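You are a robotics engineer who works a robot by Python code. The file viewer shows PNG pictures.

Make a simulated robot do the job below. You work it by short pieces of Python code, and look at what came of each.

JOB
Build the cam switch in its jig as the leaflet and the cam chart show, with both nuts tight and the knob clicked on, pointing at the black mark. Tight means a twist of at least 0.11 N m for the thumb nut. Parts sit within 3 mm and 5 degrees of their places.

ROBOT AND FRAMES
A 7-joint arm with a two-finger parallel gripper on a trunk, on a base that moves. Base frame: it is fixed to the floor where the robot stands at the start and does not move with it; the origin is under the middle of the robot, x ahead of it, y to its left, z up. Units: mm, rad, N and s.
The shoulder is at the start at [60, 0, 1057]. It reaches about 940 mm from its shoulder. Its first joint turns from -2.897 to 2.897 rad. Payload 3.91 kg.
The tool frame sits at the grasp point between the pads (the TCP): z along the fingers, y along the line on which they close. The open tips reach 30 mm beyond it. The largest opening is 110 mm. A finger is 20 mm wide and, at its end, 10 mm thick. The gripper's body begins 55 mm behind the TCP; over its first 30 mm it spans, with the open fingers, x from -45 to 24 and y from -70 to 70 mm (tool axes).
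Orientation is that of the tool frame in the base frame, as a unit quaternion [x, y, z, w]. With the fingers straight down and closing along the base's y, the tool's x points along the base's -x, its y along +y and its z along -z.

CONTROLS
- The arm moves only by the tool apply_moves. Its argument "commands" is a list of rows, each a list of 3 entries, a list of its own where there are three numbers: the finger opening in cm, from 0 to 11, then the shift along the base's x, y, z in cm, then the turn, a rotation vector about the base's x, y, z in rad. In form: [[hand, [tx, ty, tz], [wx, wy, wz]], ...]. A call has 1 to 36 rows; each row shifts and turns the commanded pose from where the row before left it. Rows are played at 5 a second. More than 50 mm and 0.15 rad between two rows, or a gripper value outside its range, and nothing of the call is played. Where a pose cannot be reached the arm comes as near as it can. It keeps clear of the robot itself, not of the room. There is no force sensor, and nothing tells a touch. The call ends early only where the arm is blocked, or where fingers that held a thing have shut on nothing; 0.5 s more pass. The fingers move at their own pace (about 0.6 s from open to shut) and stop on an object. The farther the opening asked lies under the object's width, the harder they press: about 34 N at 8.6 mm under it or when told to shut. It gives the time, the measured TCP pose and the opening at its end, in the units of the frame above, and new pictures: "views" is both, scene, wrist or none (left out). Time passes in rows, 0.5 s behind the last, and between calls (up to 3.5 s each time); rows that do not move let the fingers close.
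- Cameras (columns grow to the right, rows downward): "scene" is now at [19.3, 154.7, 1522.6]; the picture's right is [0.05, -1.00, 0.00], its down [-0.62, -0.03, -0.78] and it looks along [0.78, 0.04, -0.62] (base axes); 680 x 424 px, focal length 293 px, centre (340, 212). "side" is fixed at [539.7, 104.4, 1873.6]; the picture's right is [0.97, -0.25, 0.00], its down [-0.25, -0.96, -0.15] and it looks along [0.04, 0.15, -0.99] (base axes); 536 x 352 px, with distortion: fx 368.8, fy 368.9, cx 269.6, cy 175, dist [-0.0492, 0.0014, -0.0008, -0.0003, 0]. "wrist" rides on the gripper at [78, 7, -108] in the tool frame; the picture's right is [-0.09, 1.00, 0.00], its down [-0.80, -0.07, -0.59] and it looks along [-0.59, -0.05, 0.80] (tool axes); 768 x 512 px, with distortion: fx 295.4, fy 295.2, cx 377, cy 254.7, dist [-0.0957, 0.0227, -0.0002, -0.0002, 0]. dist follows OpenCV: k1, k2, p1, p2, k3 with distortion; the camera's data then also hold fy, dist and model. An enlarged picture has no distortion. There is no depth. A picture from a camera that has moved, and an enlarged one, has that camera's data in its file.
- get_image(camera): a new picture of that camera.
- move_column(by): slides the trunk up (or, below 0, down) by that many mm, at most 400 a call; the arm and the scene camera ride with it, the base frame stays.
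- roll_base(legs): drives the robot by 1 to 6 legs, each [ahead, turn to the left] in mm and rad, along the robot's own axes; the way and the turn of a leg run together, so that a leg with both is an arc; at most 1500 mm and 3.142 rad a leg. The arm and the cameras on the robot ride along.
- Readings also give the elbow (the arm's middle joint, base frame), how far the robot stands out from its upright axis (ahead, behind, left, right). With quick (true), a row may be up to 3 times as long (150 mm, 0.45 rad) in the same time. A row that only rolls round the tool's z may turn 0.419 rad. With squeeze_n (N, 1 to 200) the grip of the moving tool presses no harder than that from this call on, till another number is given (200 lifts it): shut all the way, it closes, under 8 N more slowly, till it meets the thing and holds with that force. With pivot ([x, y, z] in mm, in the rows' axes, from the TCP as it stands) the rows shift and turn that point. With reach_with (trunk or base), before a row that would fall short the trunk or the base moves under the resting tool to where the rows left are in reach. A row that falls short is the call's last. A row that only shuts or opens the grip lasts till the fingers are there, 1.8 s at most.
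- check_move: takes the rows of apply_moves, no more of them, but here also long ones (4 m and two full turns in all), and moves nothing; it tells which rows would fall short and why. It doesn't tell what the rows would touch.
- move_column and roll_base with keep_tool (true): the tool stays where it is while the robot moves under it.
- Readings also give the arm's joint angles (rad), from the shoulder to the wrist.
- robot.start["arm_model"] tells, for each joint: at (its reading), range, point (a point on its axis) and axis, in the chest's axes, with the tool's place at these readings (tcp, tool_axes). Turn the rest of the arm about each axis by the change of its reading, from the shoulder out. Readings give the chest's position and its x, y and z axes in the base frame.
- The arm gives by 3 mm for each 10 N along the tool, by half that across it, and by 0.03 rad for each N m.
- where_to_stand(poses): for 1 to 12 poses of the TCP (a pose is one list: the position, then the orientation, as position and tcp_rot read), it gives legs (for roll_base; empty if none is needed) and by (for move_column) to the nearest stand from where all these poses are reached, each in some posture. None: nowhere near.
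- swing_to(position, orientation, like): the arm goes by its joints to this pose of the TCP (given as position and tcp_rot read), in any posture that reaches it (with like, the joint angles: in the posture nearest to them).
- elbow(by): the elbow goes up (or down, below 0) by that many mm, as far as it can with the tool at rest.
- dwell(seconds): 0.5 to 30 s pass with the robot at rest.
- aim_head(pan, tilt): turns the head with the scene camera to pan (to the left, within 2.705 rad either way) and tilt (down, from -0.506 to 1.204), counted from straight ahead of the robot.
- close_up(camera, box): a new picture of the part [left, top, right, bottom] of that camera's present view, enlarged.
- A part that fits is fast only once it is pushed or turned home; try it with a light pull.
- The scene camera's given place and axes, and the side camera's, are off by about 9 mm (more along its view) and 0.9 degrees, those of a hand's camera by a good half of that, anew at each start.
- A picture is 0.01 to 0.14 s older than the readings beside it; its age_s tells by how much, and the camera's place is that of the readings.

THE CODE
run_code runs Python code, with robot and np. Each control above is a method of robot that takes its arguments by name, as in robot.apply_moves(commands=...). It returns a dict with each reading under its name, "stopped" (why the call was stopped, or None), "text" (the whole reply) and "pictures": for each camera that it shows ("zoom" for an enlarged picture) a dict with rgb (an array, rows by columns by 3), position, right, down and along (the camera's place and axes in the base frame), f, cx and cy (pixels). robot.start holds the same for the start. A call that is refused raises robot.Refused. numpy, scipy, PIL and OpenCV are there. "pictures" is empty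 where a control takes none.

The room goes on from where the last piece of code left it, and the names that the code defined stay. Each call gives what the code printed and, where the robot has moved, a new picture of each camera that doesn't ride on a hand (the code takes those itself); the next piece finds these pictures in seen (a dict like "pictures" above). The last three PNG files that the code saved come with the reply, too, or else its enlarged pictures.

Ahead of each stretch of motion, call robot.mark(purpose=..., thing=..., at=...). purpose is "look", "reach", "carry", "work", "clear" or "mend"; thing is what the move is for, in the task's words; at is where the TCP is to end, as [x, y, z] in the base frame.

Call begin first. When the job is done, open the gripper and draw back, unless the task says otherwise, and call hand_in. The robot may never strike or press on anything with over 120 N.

Request:
begin()

```text
The code runs in /workdir/runs/start0.
time_s: 0.0
position: [435.0, -136.1, 1076.1]
tcp_rot: [0.001, 1.0, 0.0, 0.0]
opening: 110.2
joint angles: [0.239, 0.113, -0.119, 2.007, 0.016, 1.023, -0.365]
elbow: [138.8, -21.0, 1429.8]
trunk travel left (down, up): [-502.0, 108.0]
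robot x, y, heading: [-0.2, 2.7, -0.006]
stands out: [489.0, 250.0, 258.0, 258.0]
chest position: [-0.3, -0.6, 1057.3]
chest axes: [[1.0, 0.0, 0.0], [0.0, 1.0, 0.0], [0.0, 0.0, 1.0]]
head pan, tilt: [0.049, 0.674]
at 0 s; pictures: scene, side
```

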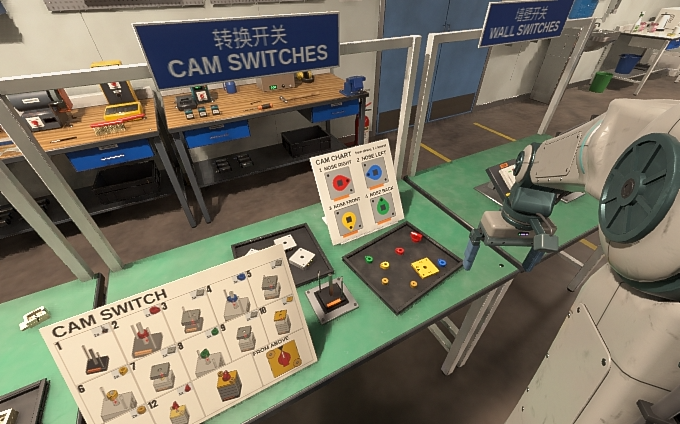

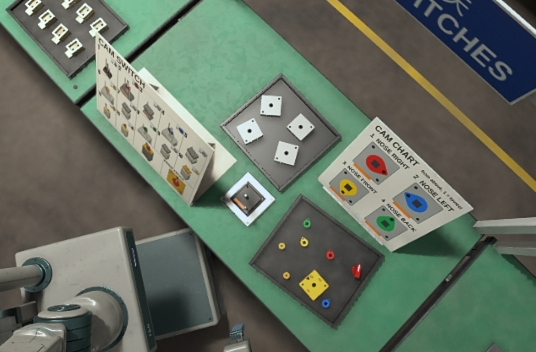

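```python
from PIL import Image
import cv2
print({k:(v if k!='pictures' else None) for k,v in robot.start.items()})
def save(p,name,sc=1):
    im=Image.fromarray(p['rgb'])
    if sc!=1: im=im.resize((int(im.width*sc),int(im.height*sc)),Image.LANCZOS)
    im.save(name)
r=robot.close_up(camera='scene',box=[30,240,330,424]); print(r['text']); p=r['pictures']['zoom']; print({k:v for k,v in p.items() if k!='rgb'},p['rgb'].shape); save(p,'a.png')
r=robot.close_up(camera='scene',box=[300,135,420,250]); save(r['pictures']['zoom'],'b.png')
r=robot.close_up(camera='side',box=[310,110,480,260]); save(r['pictures']['zoom'],'c.png')
```

```text
{'stopped': None, 'text': 'time_s: 0.0\nposition: [435.0, -136.1, 1076.1]\ntcp_rot: [0.001, 1.0, 0.0, 0.0]\nopening: 110.2\njoint angles: [0.239, 0.113, -0.119, 2.007, 0.016, 1.023, -0.365]\nelbow: [138.8, -21.0, 1429.8]\ntrunk travel left (down, up): [-502.0, 108.0]\nrobot x, y, heading: [-0.2, 2.7, -0.006]\nstands out: [489.0, 250.0, 258.0, 258.0]\nchest position: [-0.3, -0.6, 1057.3]\nchest axes: [[1.0, 0.0, 0.0], [0.0, 1.0, 0.0], [0.0, 0.0, 1.0]]\nhead pan, tilt: [0.049, 0.674]', 'time_s': 0.0, 'position': [435.0, -136.1, 1076.1], 'tcp_rot': [0.001, 1.0, 0.0, 0.0], 'opening': 110.2, 'joint angles': [0.239, 0.113, -0.119, 2.007, 0.016, 1.023, -0.365], 'elbow': [138.8, -21.0, 1429.8], 'trunk travel left (down, up)': [-502.0, 108.0], 'robot x, y, heading': [-0.2, 2.7, -0.006], 'stands out': [489.0, 250.0, 258.0, 258.0], 'chest position': [-0.3, -0.6, 1057.3], 'chest axes': [[1.0, 0.0, 0.0], [0.0, 1.0, 0.0], [0.0, 0.0, 1.0]], 'head pan, tilt': [0.049, 0.674], 'pictures': None, 'arm_model': {'at': [0.23894, 0.11327, -0.11903, 2.00661, 0.01588, 1.02259, -0.36547], 'range': [[-2.86234, 2.86234], [-1.46608, 2.05949], [-2.56563, 2.56563], [0.03491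, 2.56563], [-2.86234, 2.86234], [-2.00713, 2.00713], [-3.00197, 3.00197]], 'point': [[60.0, 0.0, -159.9], [60.0, 0.0, 0.1], [72.5, -3.1, 113.3], [136.9, -23.4, 373.4], [244.7, -64.0, 347.3], [434.5, -136.6, 223.2], [434.5, -136.6, 153.2]], 'axis': [[0.0, 0.0, -1.0], [0.2367, 0.9716, 0.0], [0.1098, -0.0268, 0.9936], [0.3496, 0.9368, -0.0134], [0.7971, -0.3049, -0.5212], [0.3574, 0.934, 0.0001], [0.0001, 0.0001, -1.0]], 'slides': [False, False, False, False, False, False, False], 'tcp': [434.5, -136.6, 18.2], 'tool_axes': [[-1.0, 0.0, -0.0001], [0.0, 1.0, 0.0001], [0.0001, 0.0001, -1.0]]}}
2.27 times; it has an f, cx and cy of its own
{'position': array([  19.3,  154.7, 1522.6]), 'right': array([ 0.0489, -0.9988,  0.    ]), 'down': array([-0.6236, -0.0306, -0.7811]), 'along': array([ 0.7802,  0.0382, -0.6244]), 'f': 664.2, 'cx': 702.7, 'cy': -56.5, 'age_s': 0.026} (424, 680, 3)
at 0 s; pictures: a.png, b.png, c.png
```

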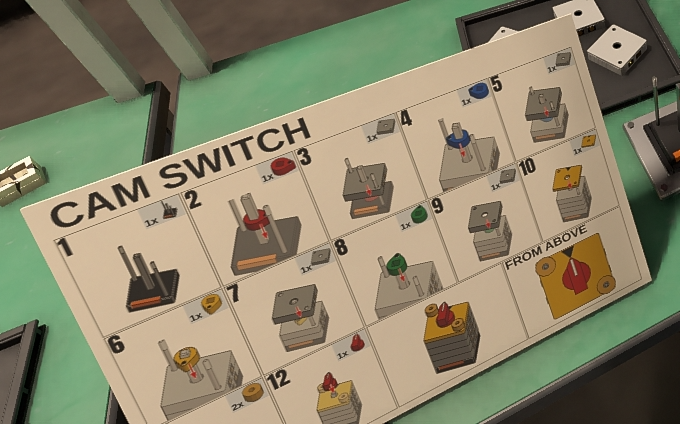

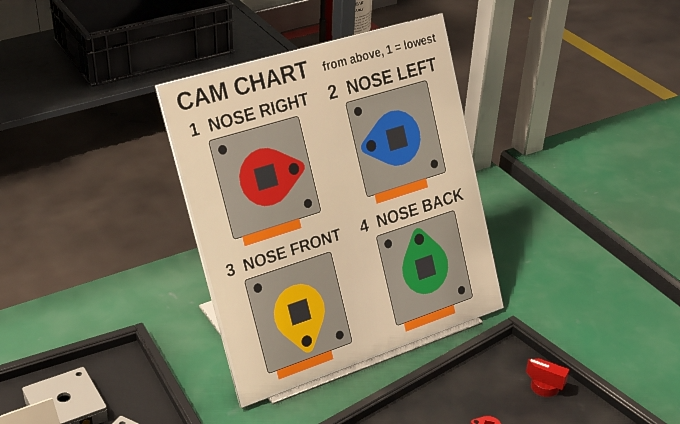

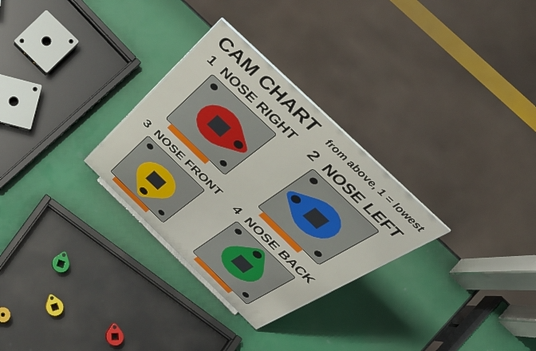

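```python
def zoom(cam,box,name=None,sc=1):
    r=robot.close_up(camera=cam,box=[float(b) for b in box]); p=r['pictures']['zoom']
    if name: save(p,name,sc)
    return p
zoom('scene',[50,310,170,385],'a.png',1.5)
zoom('scene',[150,275,270,350],'b.png',1.5)
zoom('scene',[205,315,325,390],'c.png',1.5)
```

```text
at 0 s; pictures: a.png, b.png, c.png
```

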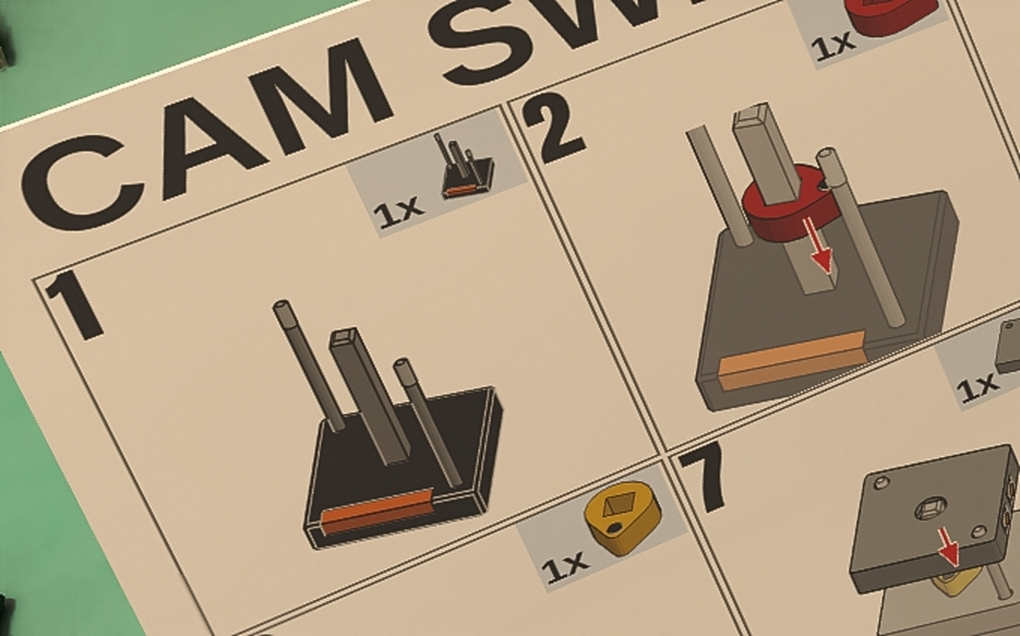

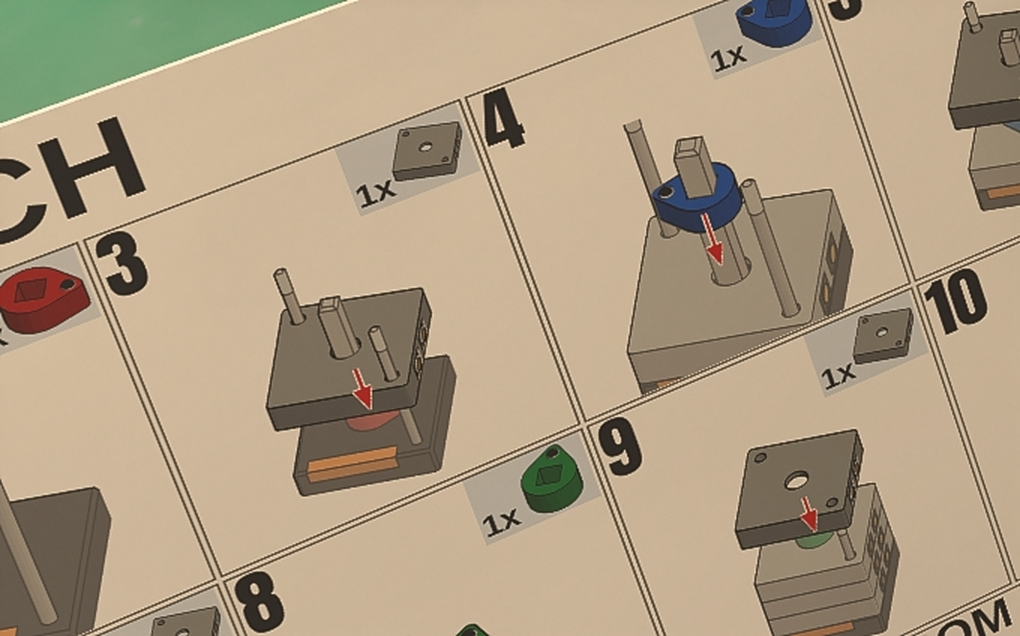

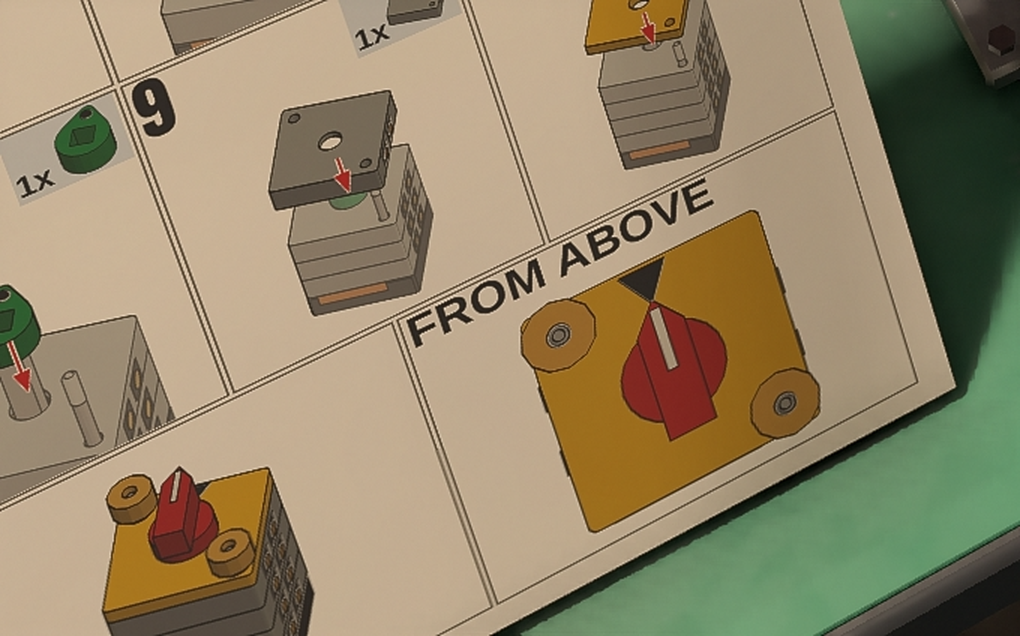

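```python
zoom('scene',[85,349,205,424],'a.png',1.5)
zoom('scene',[150,340,270,415],'b.png',1.5)
zoom('side',[90,60,230,200],'c.png',2)
```

```text
at 0 s; pictures: a.png, b.png, c.png
```

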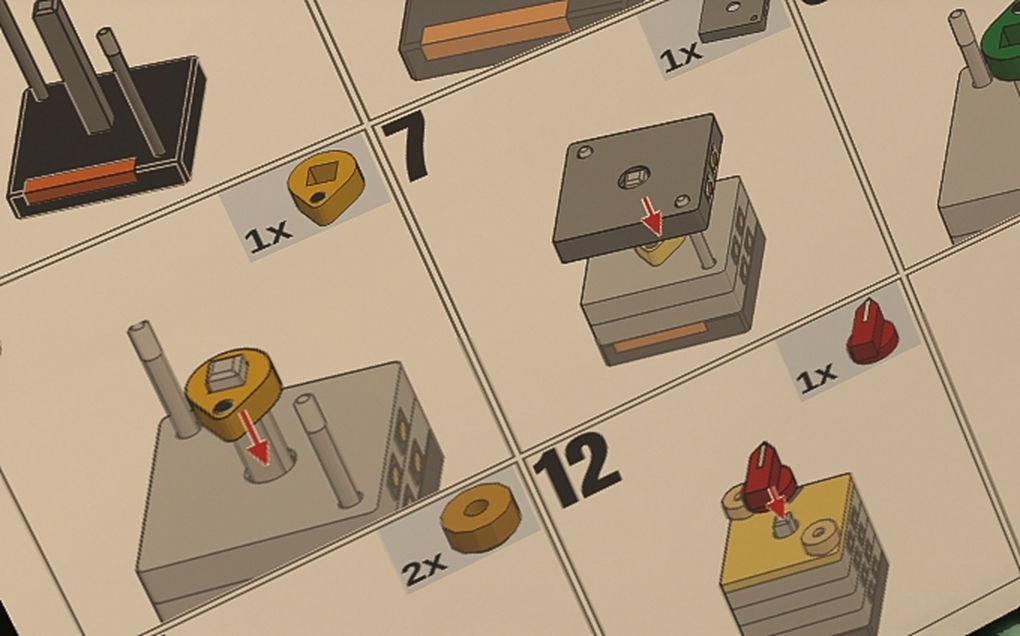

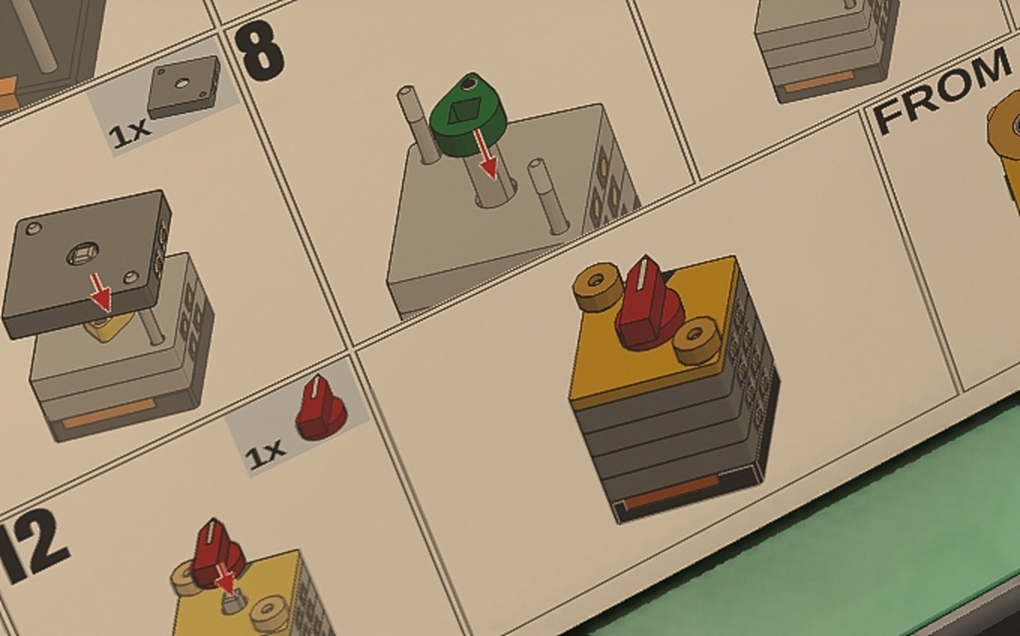

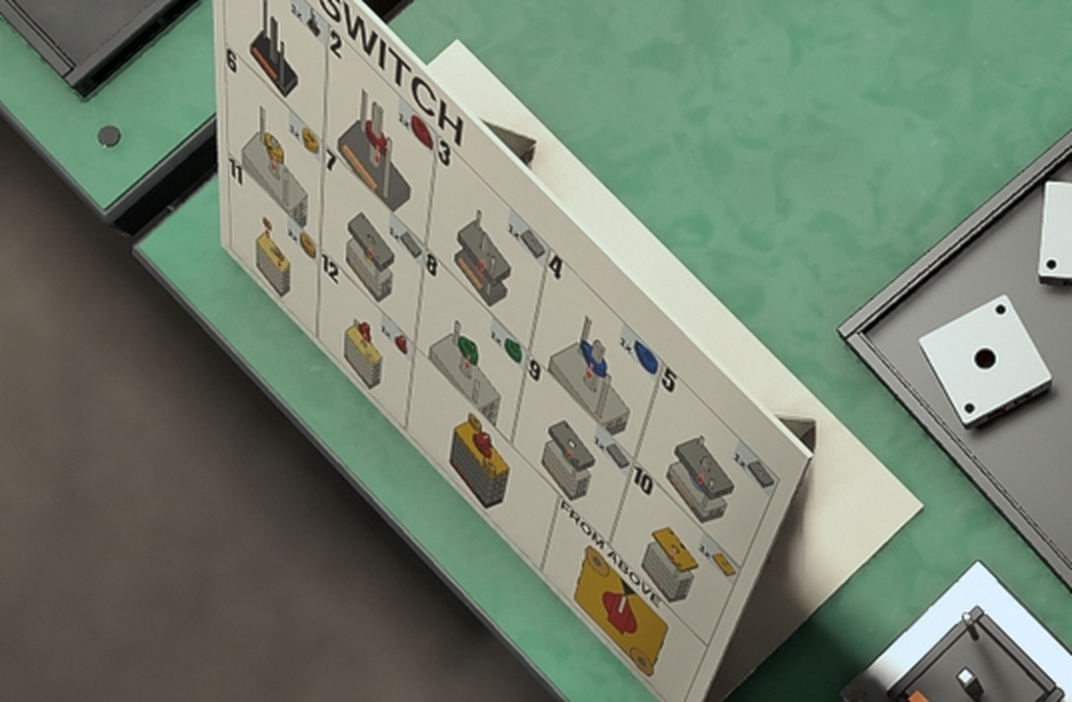

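```python
S_jig=zoom('side',[205,170,295,229],'a.png',2)
S_pl=zoom('side',[210,85,340,170],'b.png',2)
S_tr=zoom('side',[240,210,400,315],'c.png',2)
```

```text
at 0 s; pictures: a.png, b.png, c.png
```

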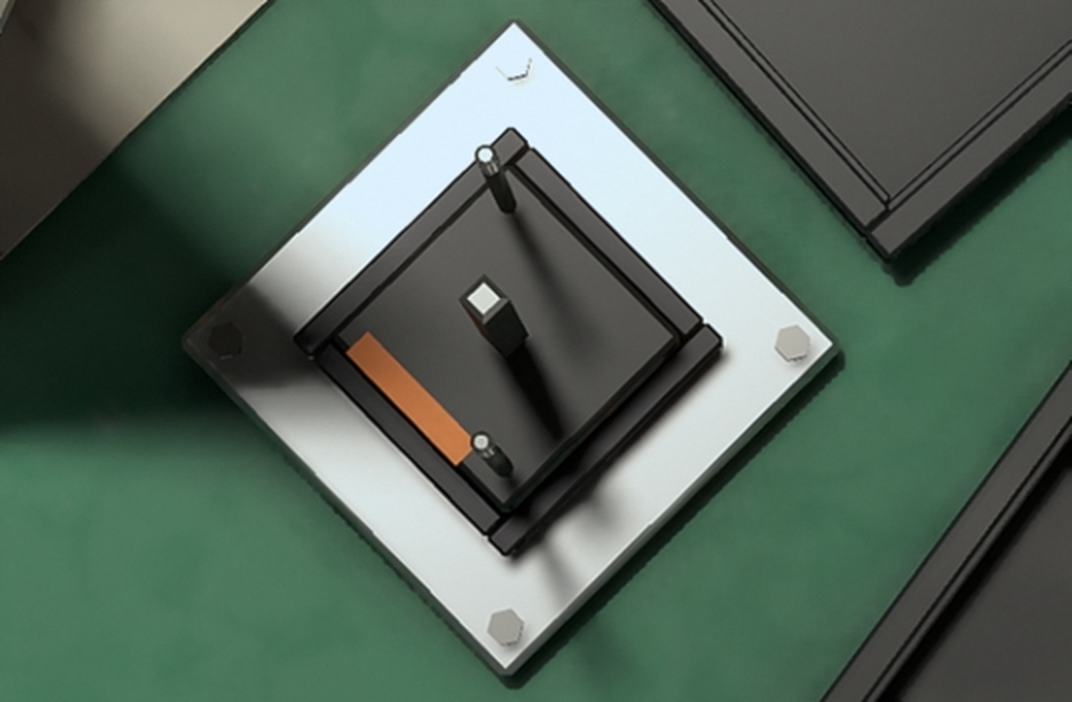

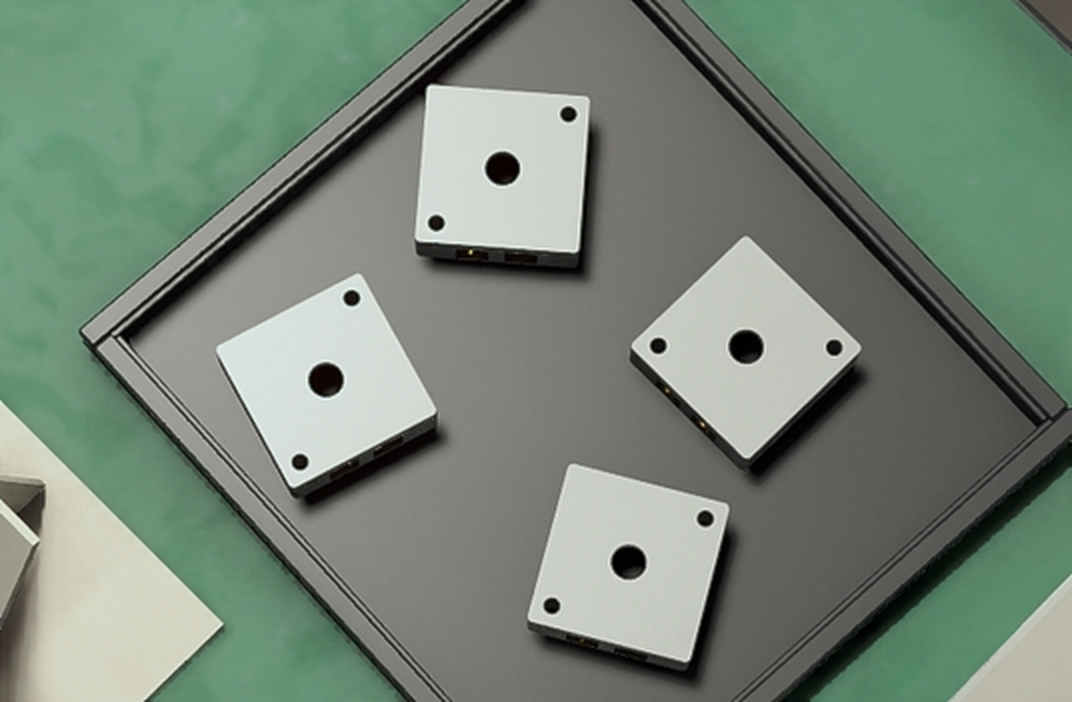

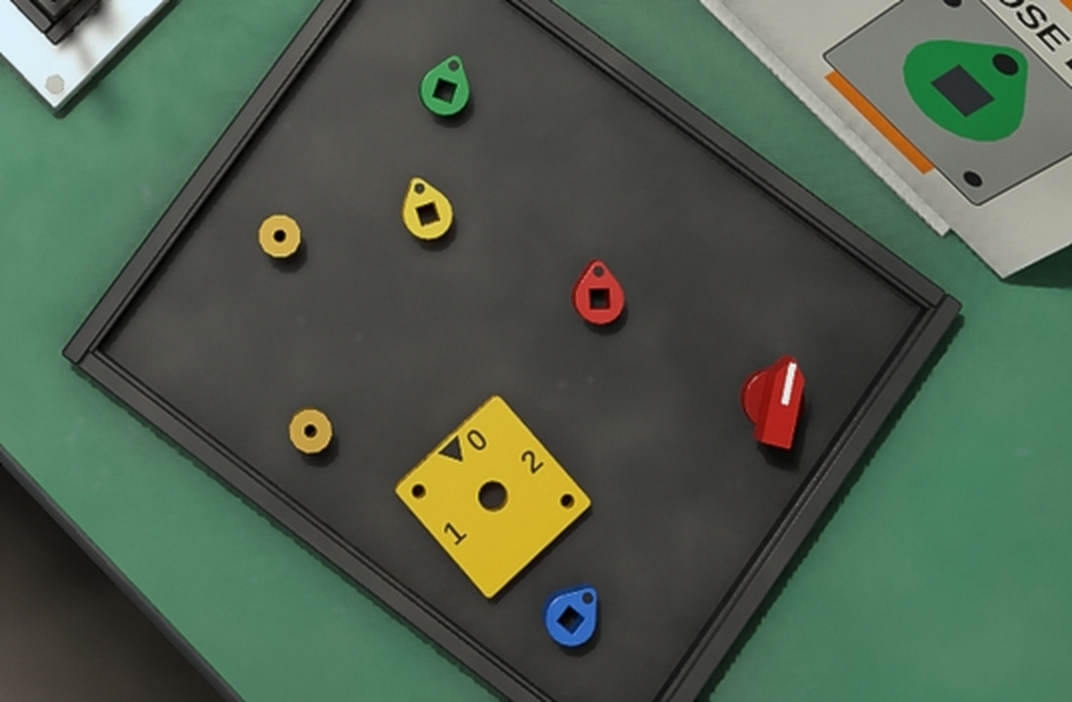

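```python
C_jig=zoom('scene',[275,258,389,329],'a.png',1.5)
C_pl=zoom('scene',[230,218,344,289],'b.png',1.5)
C_tr=zoom('scene',[345,222,465,297],'c.png',1.5)
```

```text
at 0 s; pictures: a.png, b.png, c.png
```

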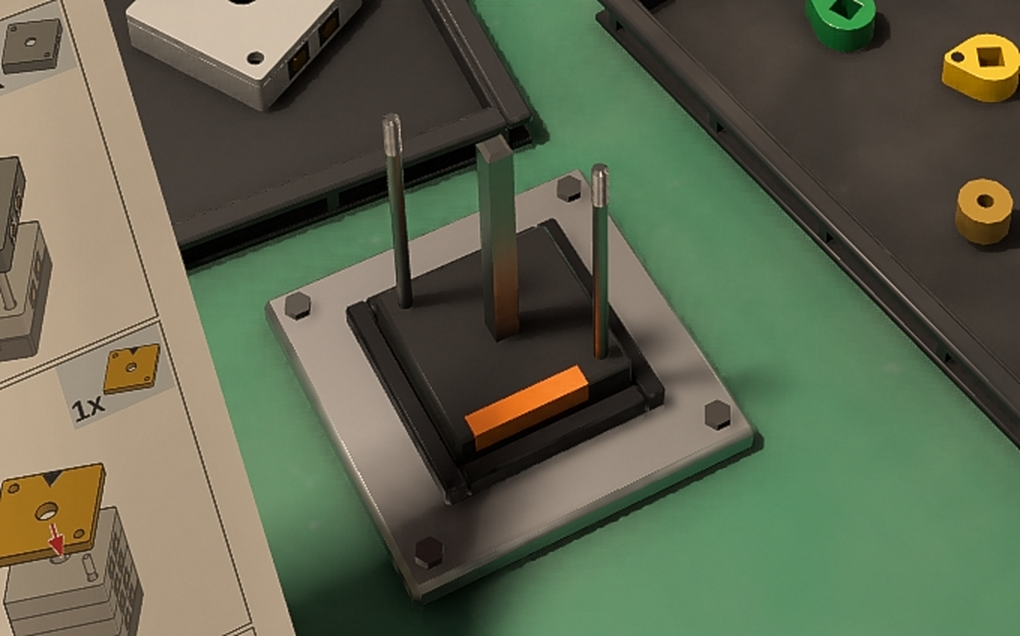

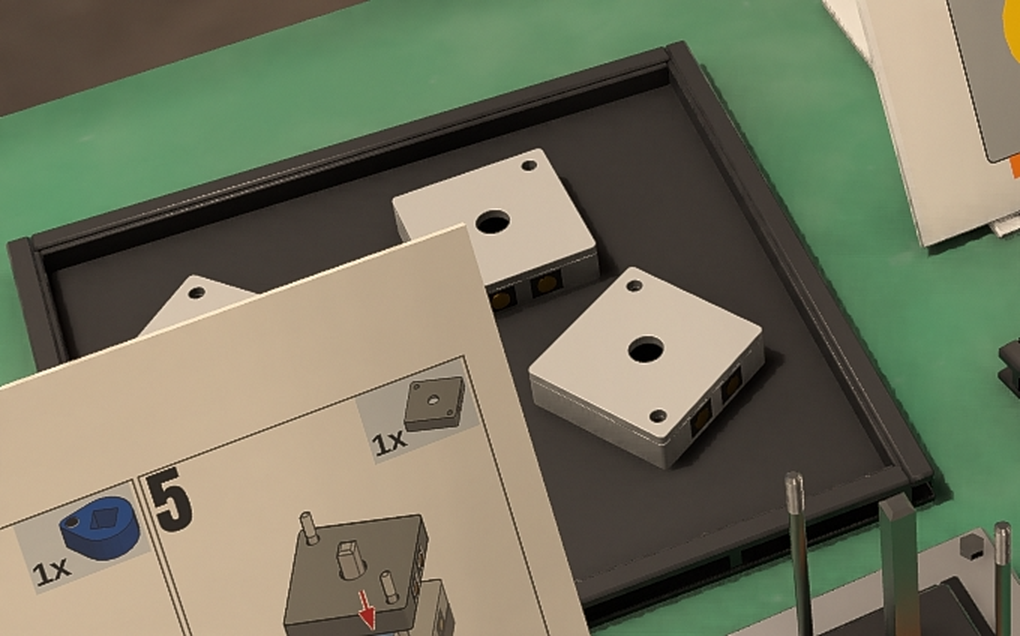

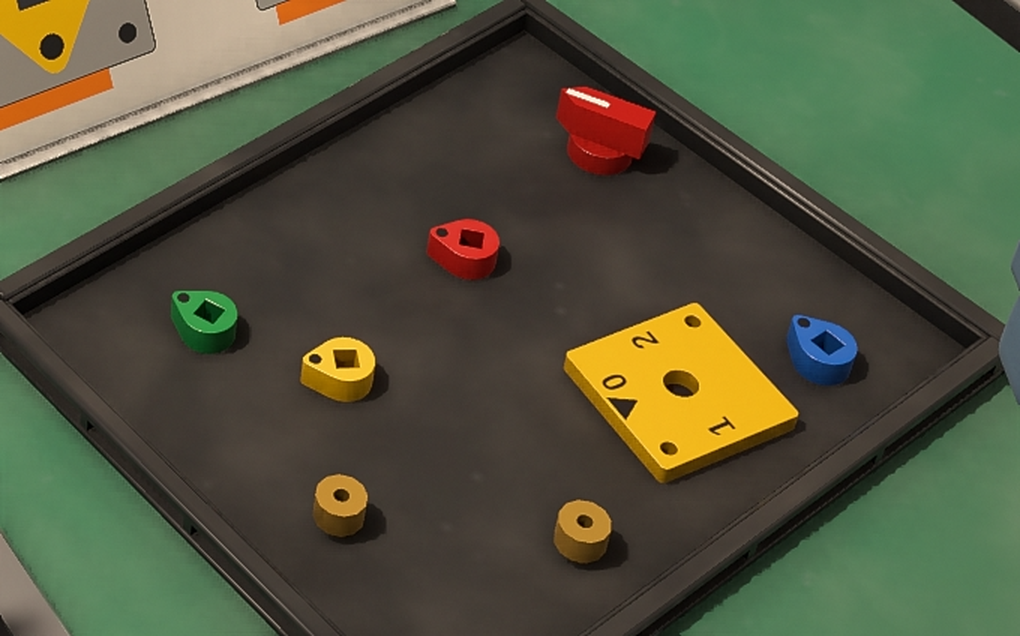

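```python
from scipy.spatial.transform import Rotation as Rot
from scipy.optimize import least_squares
np.set_printoptions(precision=3,suppress=True,linewidth=160)
def ray(p,u,v):
    x=(u-p['cx'])/p['f']; y=(v-p['cy'])/p.get('fy',p['f'])
    if 'dist' in p:
        K=np.array([[p['f'],0,p['cx']],[0,p['fy'],p['cy']],[0,0,1.]])
        x,y=cv2.undistortPointsIter(np.array([[[u,v]]],float),K,np.array(p['dist']),None,None,(3,100,1e-9))[0,0]
    d=np.array(p['along'])+x*np.array(p['right'])+y*np.array(p['down'])
    return np.array(p['position'],float),d/np.linalg.norm(d)
def tri(rays):
    A=np.zeros((3,3));b=np.zeros(3)
    for o,d in rays:
        M=np.eye(3)-np.outer(d,d);A+=M;b+=M@o
    X=np.linalg.solve(A,b)
    return X,[round(float(np.linalg.norm(np.cross(X-o,d))),2) for o,d in rays]
def onz(p,u,v,z):
    o,d=ray(p,u,v); return o+d*(z-o[2])/d[2]
pairs={'rodBL':(S_jig,485,154,C_jig,391,117),'rodFR':(S_jig,482,441,C_jig,600,167),'shaft':(S_jig,484,298,C_jig,494,145),
'boltBL':(S_jig,515,66,C_jig,298,303),'boltBR':(S_jig,792,342,C_jig,568,186),'boltFR':(S_jig,505,626,C_jig,718,412),'boltFL':(S_jig,226,339,C_jig,429,549),
'rodBLb':(S_jig,508,208,C_jig,405,303),'rodFRb':(S_jig,505,472,C_jig,601,354),
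'green':(S_tr,444,90,C_tr,208,311),'yellow':(S_tr,428,213,C_tr,346,358),'red':(S_tr,599,298,C_tr,472,238),'blue':(S_tr,571,619,C_tr,828,342),
'nut1':(S_tr,279,236,C_tr,341,495),'nut2':(S_tr,310,431,C_tr,584,521),'cover':(S_tr,493,495,C_tr,681,383),'cv1':(S_tr,418,491,C_tr,668,448),'cv2':(S_tr,567,501,C_tr,692,321),
'knobtip':(S_tr,793,364,C_tr,567,91),'knobmid':(S_tr,786,404,C_tr,608,105),'pl1':(S_pl,628,562,C_pl,645,349),'pl2':(S_pl,746,346,C_pl,492,221)}
for k,(a,u,v,b,u2,v2) in pairs.items():
    print(k,*tri([ray(a,u/2,v/2),ray(b,u2/1.5,v2/1.5)]))
r=robot.get_image(camera='wrist'); print(r.keys()); W0=r['pictures']['wrist']; print({k:v for k,v in W0.items() if k!='rgb'}); save(W0,'a.png',1.5)
print({k:v for k,v in S_jig.items() if k!='rgb'},S_jig['rgb'].shape)
print({k:v for k,v in robot.start['pictures']['side'].items() if k!='rgb'})
```

```text
rodBL [511.431 237.828 932.313] [4.09, 4.09]
rodFR [495.7   177.206 933.077] [4.44, 4.44]
shaft [503.558 207.53  931.239] [4.12, 4.12]
boltBL [520.566 272.408 829.61 ] [3.52, 3.52]
boltBR [568.294 190.149 832.777] [4.16, 4.16]
boltFR [485.616 141.167 832.58 ] [5.05, 5.05]
boltFL [437.573 224.267 829.77 ] [4.79, 4.79]
rodBLb [510.967 237.051 845.161] [3.74, 3.74]
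rodFRb [495.11  176.242 845.742] [4.19, 4.19]
green [645.431  97.828 839.457] [4.15, 4.15]
yellow [625.108  49.449 839.593] [4.71, 4.71]
red [684.787  -1.951 842.022] [4.68, 4.68]
blue [ 637.817 -123.234  843.253] [5.31, 5.31]
nut1 [561.874  55.965 841.781] [4.75, 4.75]
nut2 [553.788 -24.125 843.286] [5.04, 5.04]
cover [620.593 -68.804 837.976] [5.27, 5.27]
cv1 [590.965 -59.344 837.754] [5.08, 5.08]
cv2 [649.636 -78.192 838.859] [4.83, 4.83]
knobtip [752.553 -45.347 856.665] [4.16, 4.16]
knobmid [745.15  -60.068 856.706] [4.3, 4.3]
pl1 [642.221 307.223 839.547] [3.12, 3.12]
pl2 [702.529 372.602 839.537] [2.56, 2.56]
dict_keys(['stopped', 'text', 'taken', 'pictures'])
{'position': array([ 356.1, -130. , 1182.9]), 'right': array([0.09 , 0.996, 0.001]), 'down': array([ 0.801, -0.073,  0.594]), 'along': array([ 0.592, -0.052, -0.804]), 'f': 295.4, 'cx': 377.0, 'cy': 254.7, 'fy': 295.2, 'dist': array([-0.096,  0.023, -0.   , -0.   ,  0.   ]), 'model': 'radial', 'age_s': 0.045}
{'position': array([ 539.7,  104.4, 1873.6]), 'right': array([ 0.968, -0.25 ,  0.   ]), 'down': array([-0.247, -0.957, -0.154]), 'along': array([ 0.038,  0.149, -0.988]), 'f': 2186.6, 'cx': 384.5, 'cy': 29.6, 'age_s': 0.121} (351, 536, 3)
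{'position': array([ 539.7,  104.4, 1873.6]), 'right': array([ 0.968, -0.25 ,  0.   ]), 'down': array([-0.247, -0.957, -0.154]), 'along': array([ 0.038,  0.149, -0.988]), 'f': 368.8, 'cx': 269.6, 'cy': 175.0, 'fy': 368.9, 'dist': array([-0.049,  0.001, -0.001, -0.   ,  0.   ]), 'model': 'radial', 'age_s': 0.121}
at 0 s; pictures: a.png
```

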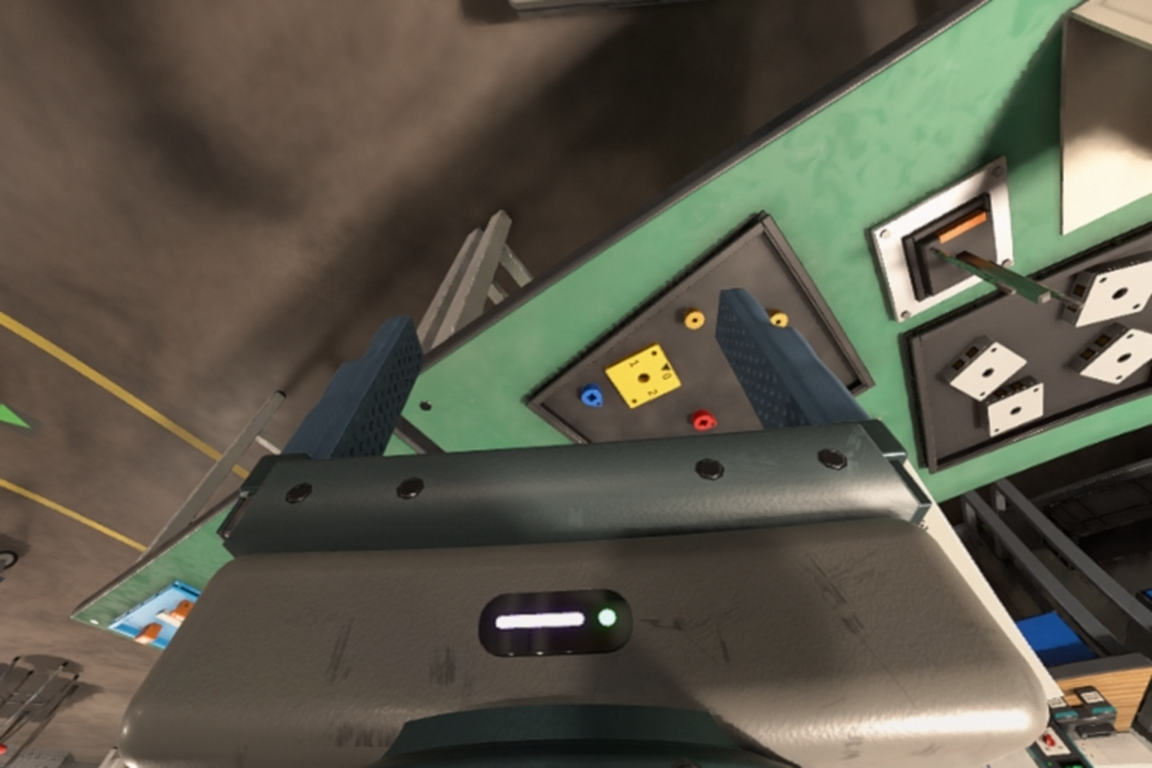

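```python
SC0=robot.start['pictures']['scene']; SD0=robot.start['pictures']['side']
for k,(a,b) in {'leafTR':((215.5,151),(282,243.5)),'leafTL':((95.5,34),(39,328)),'leafBR':((191,206),(318,360)),'chartTL':((376,117),(309,157)),'chartTR':((472,210),(391,137)),'chartBL':((318,179),(333,246)),'chartBR':((390,252),(404,217))}.items():
    print(k,*tri([ray(SD0,*a),ray(SC0,*b)]))
G=zoom('scene',[440,160,620,280],'a.png',1.5)
zoom('wrist',[170,190,330,310],'b.png',1.3)
zoom('wrist',[460,175,620,295],'c.png',1.3)
```

```text
leafTR [ 468.03   305.575 1071.211] [2.52, 2.52]
leafTL [ 252.78   660.678 1071.473] [1.73, 1.73]
leafBR [339.757 227.912 816.216] [5.44, 5.44]
chartTL [ 832.136  290.791 1087.222] [0.24, 0.24]
chartTR [ 967.694   33.846 1098.445] [6.91, 6.91]
chartBL [712.939 214.718 821.117] [2.61, 2.61]
chartBR [846.505 -33.619 846.634] [2.97, 2.97]
at 0 s; pictures: a.png, b.png, c.png
```

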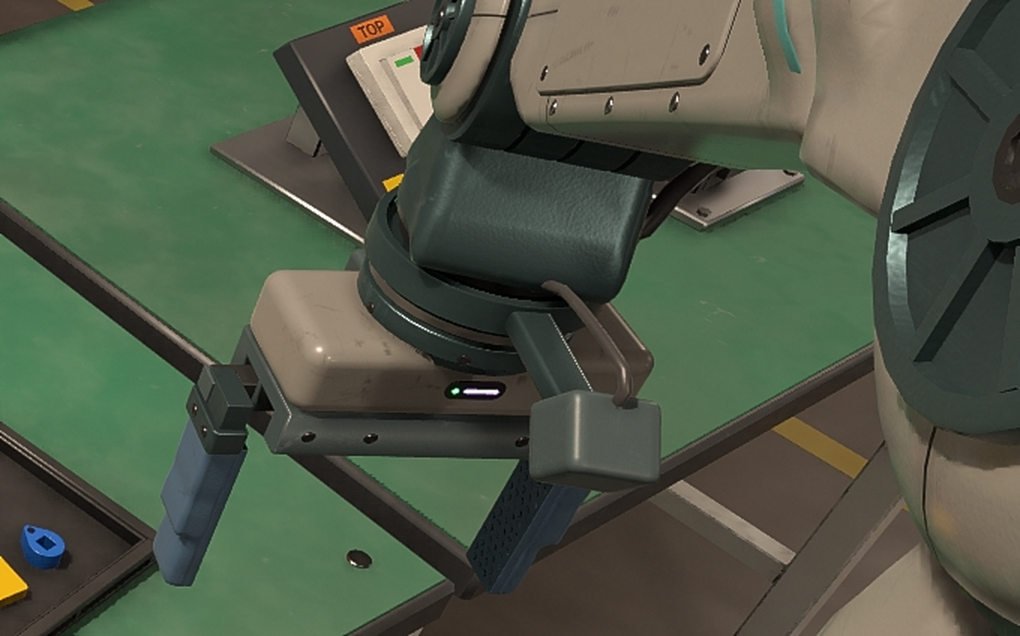

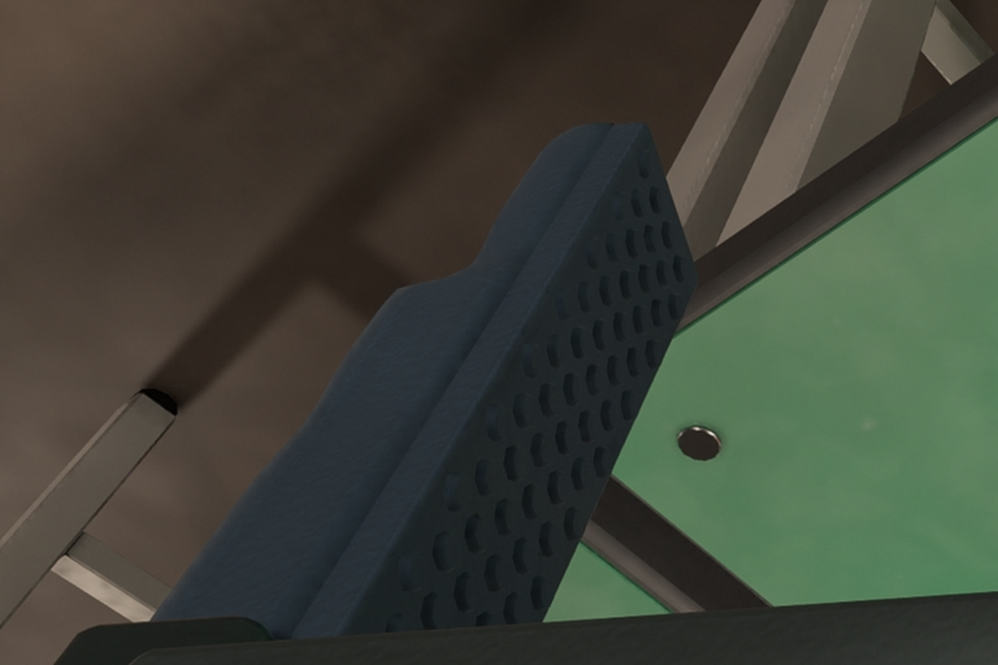

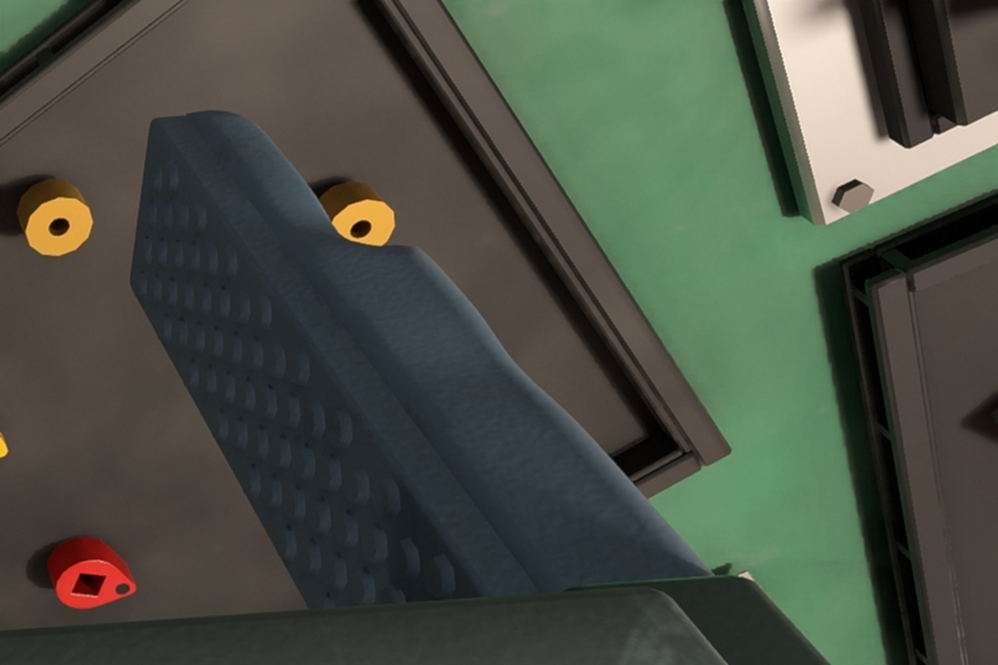

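```python
Z1=zoom('side',[0,176,268,352],'a.png',2)
Z2=zoom('scene',[340,212,680,424],'b.png',1.5)
Z3=zoom('wrist',[200,0,560,240],'c.png',1.3)
for k in ['position','right','down','along','dist']: print(k,W0[k].tolist())
for k,(u,v) in {'plA':(628,562),'plB':(746,346),'plC':(502,168),'plD':(326,379)}.items(): print(k,onz(S_pl,u/2,v/2,839))
for uv in [(82,110),(308,350)]: print(onz(SD0,*uv,818))
```

```text
position [356.1, -130.0, 1182.9]
right [0.0896, 0.996, 0.0014]
down [0.801, -0.073, 0.5942]
along [0.592, -0.0521, -0.8043]
dist [-0.0957, 0.0227, -0.0002, -0.0002, 0.0]
plA [642.262 310.515 839.   ]
plB [702.555 375.385 839.   ]
plC [635.572 460.317 839.   ]
plD [556.134 400.739 839.   ]
[ 81.504 597.775 818.   ]
[ 561.669 -230.321  818.   ]
at 0 s; pictures: a.png, b.png, c.png
```

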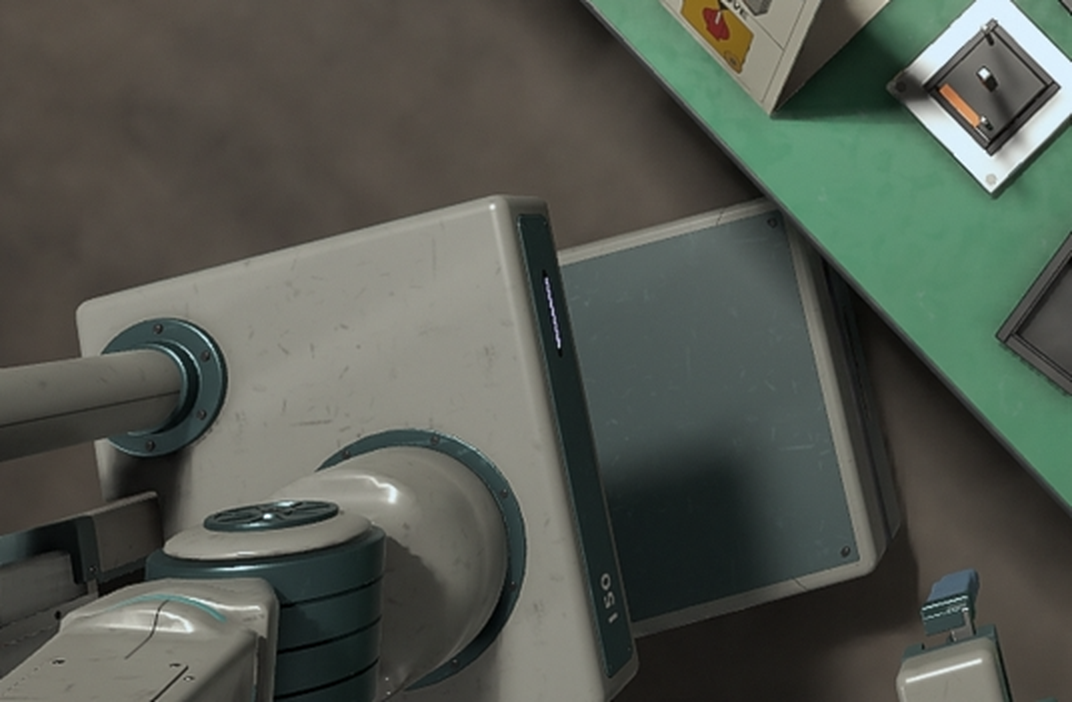

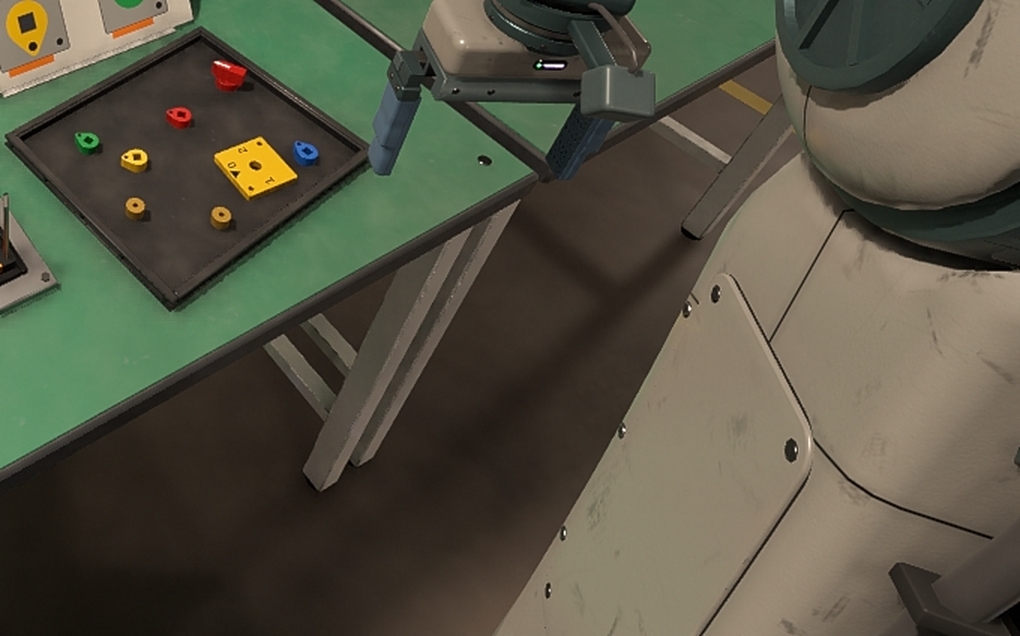

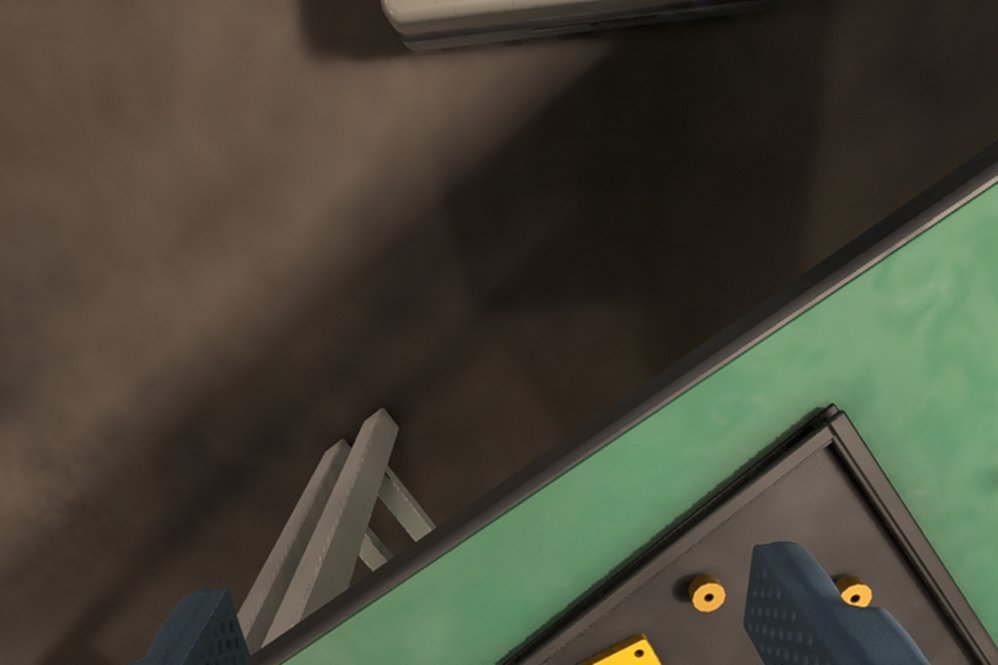

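```python
J0=np.array([503,207.]); A0=np.radians(30.2)
bv=np.array([np.cos(A0),np.sin(A0)]); lv=np.array([-np.sin(A0),np.cos(A0)])
def bl(P): d=np.array(P)[:2]-J0; return np.array([d@bv,d@lv])
for z in (850,900,930):
    print(z,'trunk FL',onz(Z1,503/2,198/2,z),'FR',onz(Z1,600/2,700/2,z),'BL',onz(Z1,78/2,305/2,z),'mast',onz(Z1,160/2,388/2,z))
for z in (150,200,250,300): print(z,'base FR',onz(Z1,875/2,572/2,z),onz(Z1,785/2,195/2,z),onz(Z3,392/1.3,25/1.3,z))
leg=onz(Z2,321/1.5,490/1.5,0);print('leg',leg,bl(leg), onz(Z3,381/1.3,410/1.3,0))
print('edge',bl([81.5,597.8]),bl([561.7,-230.3]),'robot',bl([0,0]))
for k,P in {'plA':(642,310),'plB':(702,375),'plC':(635,460),'plD':(556,400),'red':(685,-2),'blue':(638,-123),'knob':(745,-60),'green':(645,98),'chartBL':(713,215),'chartTL':(832,291),'chartBR':(846,-33)}.items(): print(k,bl(P))
def Rpsi(psi): return Rot.from_euler('z',psi,degrees=True)*Rot.from_quat([0,1,0,0])
poses=[[*P,*Rpsi(a).as_quat()] for P,a in [((702,375,855),30),((635,460,855),-15),((556,400,855),10),((745,-60,870),60),((503,207,880),30),((702,375,1000),30),((635,460,1000),0)]]
print(robot.where_to_stand(poses=[[float(x) for x in p] for p in poses])['text'])
```

```text
850 trunk FL [144.36  219.658 850.   ] FR [ 144.358 -130.202  850.   ] BL [-162.279  221.006  850.   ] mast [-114.593  149.632  850.   ]
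900 trunk FL [163.671 214.028 900.   ] FR [ 163.67  -118.742  900.   ] BL [-127.99  215.31  900.  ] mast [-82.633 147.423 900.   ]
930 trunk FL [175.258 210.65  930.   ] FR [ 175.257 -111.866  930.   ] BL [-107.416  211.892  930.   ] mast [-63.457 146.097 930.   ]
150 base FR [ 211.601 -233.333  150.   ] [205.288 216.761 150.   ] [ 240.9   -219.809  150.   ]
200 base FR [ 221.119 -223.536  200.   ] [214.989 213.502 200.   ] [ 246.476 -215.462  200.   ]
250 base FR [ 230.637 -213.738  250.   ] [224.69  210.242 250.   ] [ 252.053 -211.114  250.   ]
300 base FR [ 240.155 -203.941  300.   ] [234.391 206.983 300.   ] [ 257.629 -206.767  300.   ]
leg [ 666.538 -338.885    0.   ] [-133.249 -554.058] [ 656.402 -323.244    0.   ]
edge [-167.712  549.782] [-169.238 -407.475] robot [-538.855   74.114]
plA [171.945  19.101]
plB [256.498  45.097]
plC [241.348 152.263]
plD [142.889 140.145]
red [  52.167 -272.183]
blue [ -49.319 -353.118]
knob [  74.848 -352.492]
green [  67.898 -165.635]
chartBL [185.522 -98.72 ]
chartTL [326.6   -92.894]
chartBR [ 175.721 -379.962]
legs: [[0.0, 0.464], [167.7, 0.0], [0.0, -0.464]]
by: 100.0
at 0 s; pictures: scene, side
```

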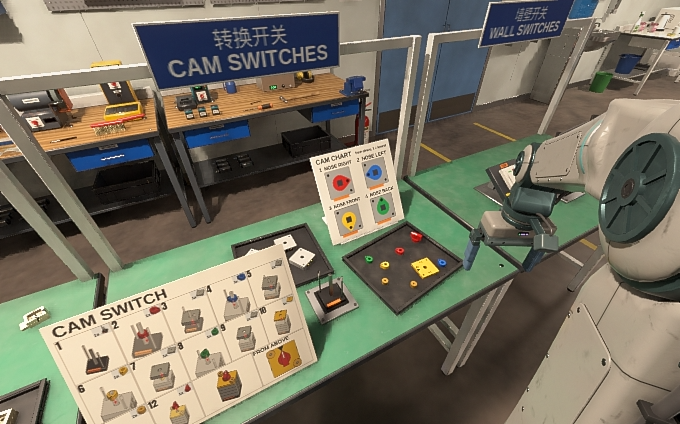

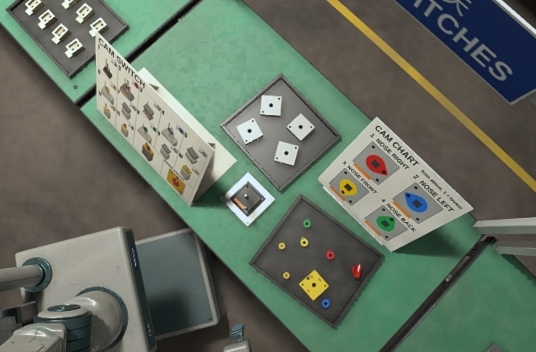

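```python
F1=zoom('wrist',[215,195,343,280.33]); F2=zoom('wrist',[440,175,568,260.33])
robot.mark(purpose='reach',thing='red cam (stand square to the bench, with all parts in reach)',at=[565,109,1076])
r=robot.roll_base(legs=[[60,0],[60,0.52]]); print(r['text']); R_=r
W1=robot.get_image(camera='wrist')['pictures']['wrist']; save(W1,'a.png',1.5); print({k:v for k,v in W1.items() if k!='rgb'})
def gam(p,g=0.6): q=dict(p); q['rgb']=(255*(p['rgb']/255.)**g).astype(np.uint8); return q
save(gam(F1),'b.png',1.5); save(gam(F2),'c.png',1.5)
```

```text
time_s: 2.5
position: [563.8, 111.7, 1075.2]
tcp_rot: [-0.257, 0.966, 0.0, -0.001]
opening: 110.2
joint angles: [0.239, 0.113, -0.119, 2.007, 0.016, 1.023, -0.367]
elbow: [248.3, 61.2, 1429.3]
trunk travel left (down, up): [-502.0, 108.0]
robot x, y, heading: [118.9, 19.7, 0.521]
stands out: [488.0, 250.0, 258.0, 258.0]
chest position: [119.0, 15.5, 1056.4]
chest axes: [[0.8677, 0.497, 0.0002], [-0.497, 0.8677, 0.0], [-0.0001, -0.0001, 1.0]]
head pan, tilt: [0.049, 0.674]
{'position': array([ 492.5,   79. , 1183.7]), 'right': array([-0.418,  0.908,  0.   ]), 'down': array([0.73 , 0.336, 0.595]), 'along': array([ 0.54 ,  0.249, -0.804]), 'f': 295.4, 'cx': 377.0, 'cy': 254.7, 'fy': 295.2, 'dist': array([-0.096,  0.023, -0.   , -0.   ,  0.   ]), 'model': 'radial', 'age_s': 0.044}
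at 3 s; pictures: scene, side, a.png, b.png, c.png
```

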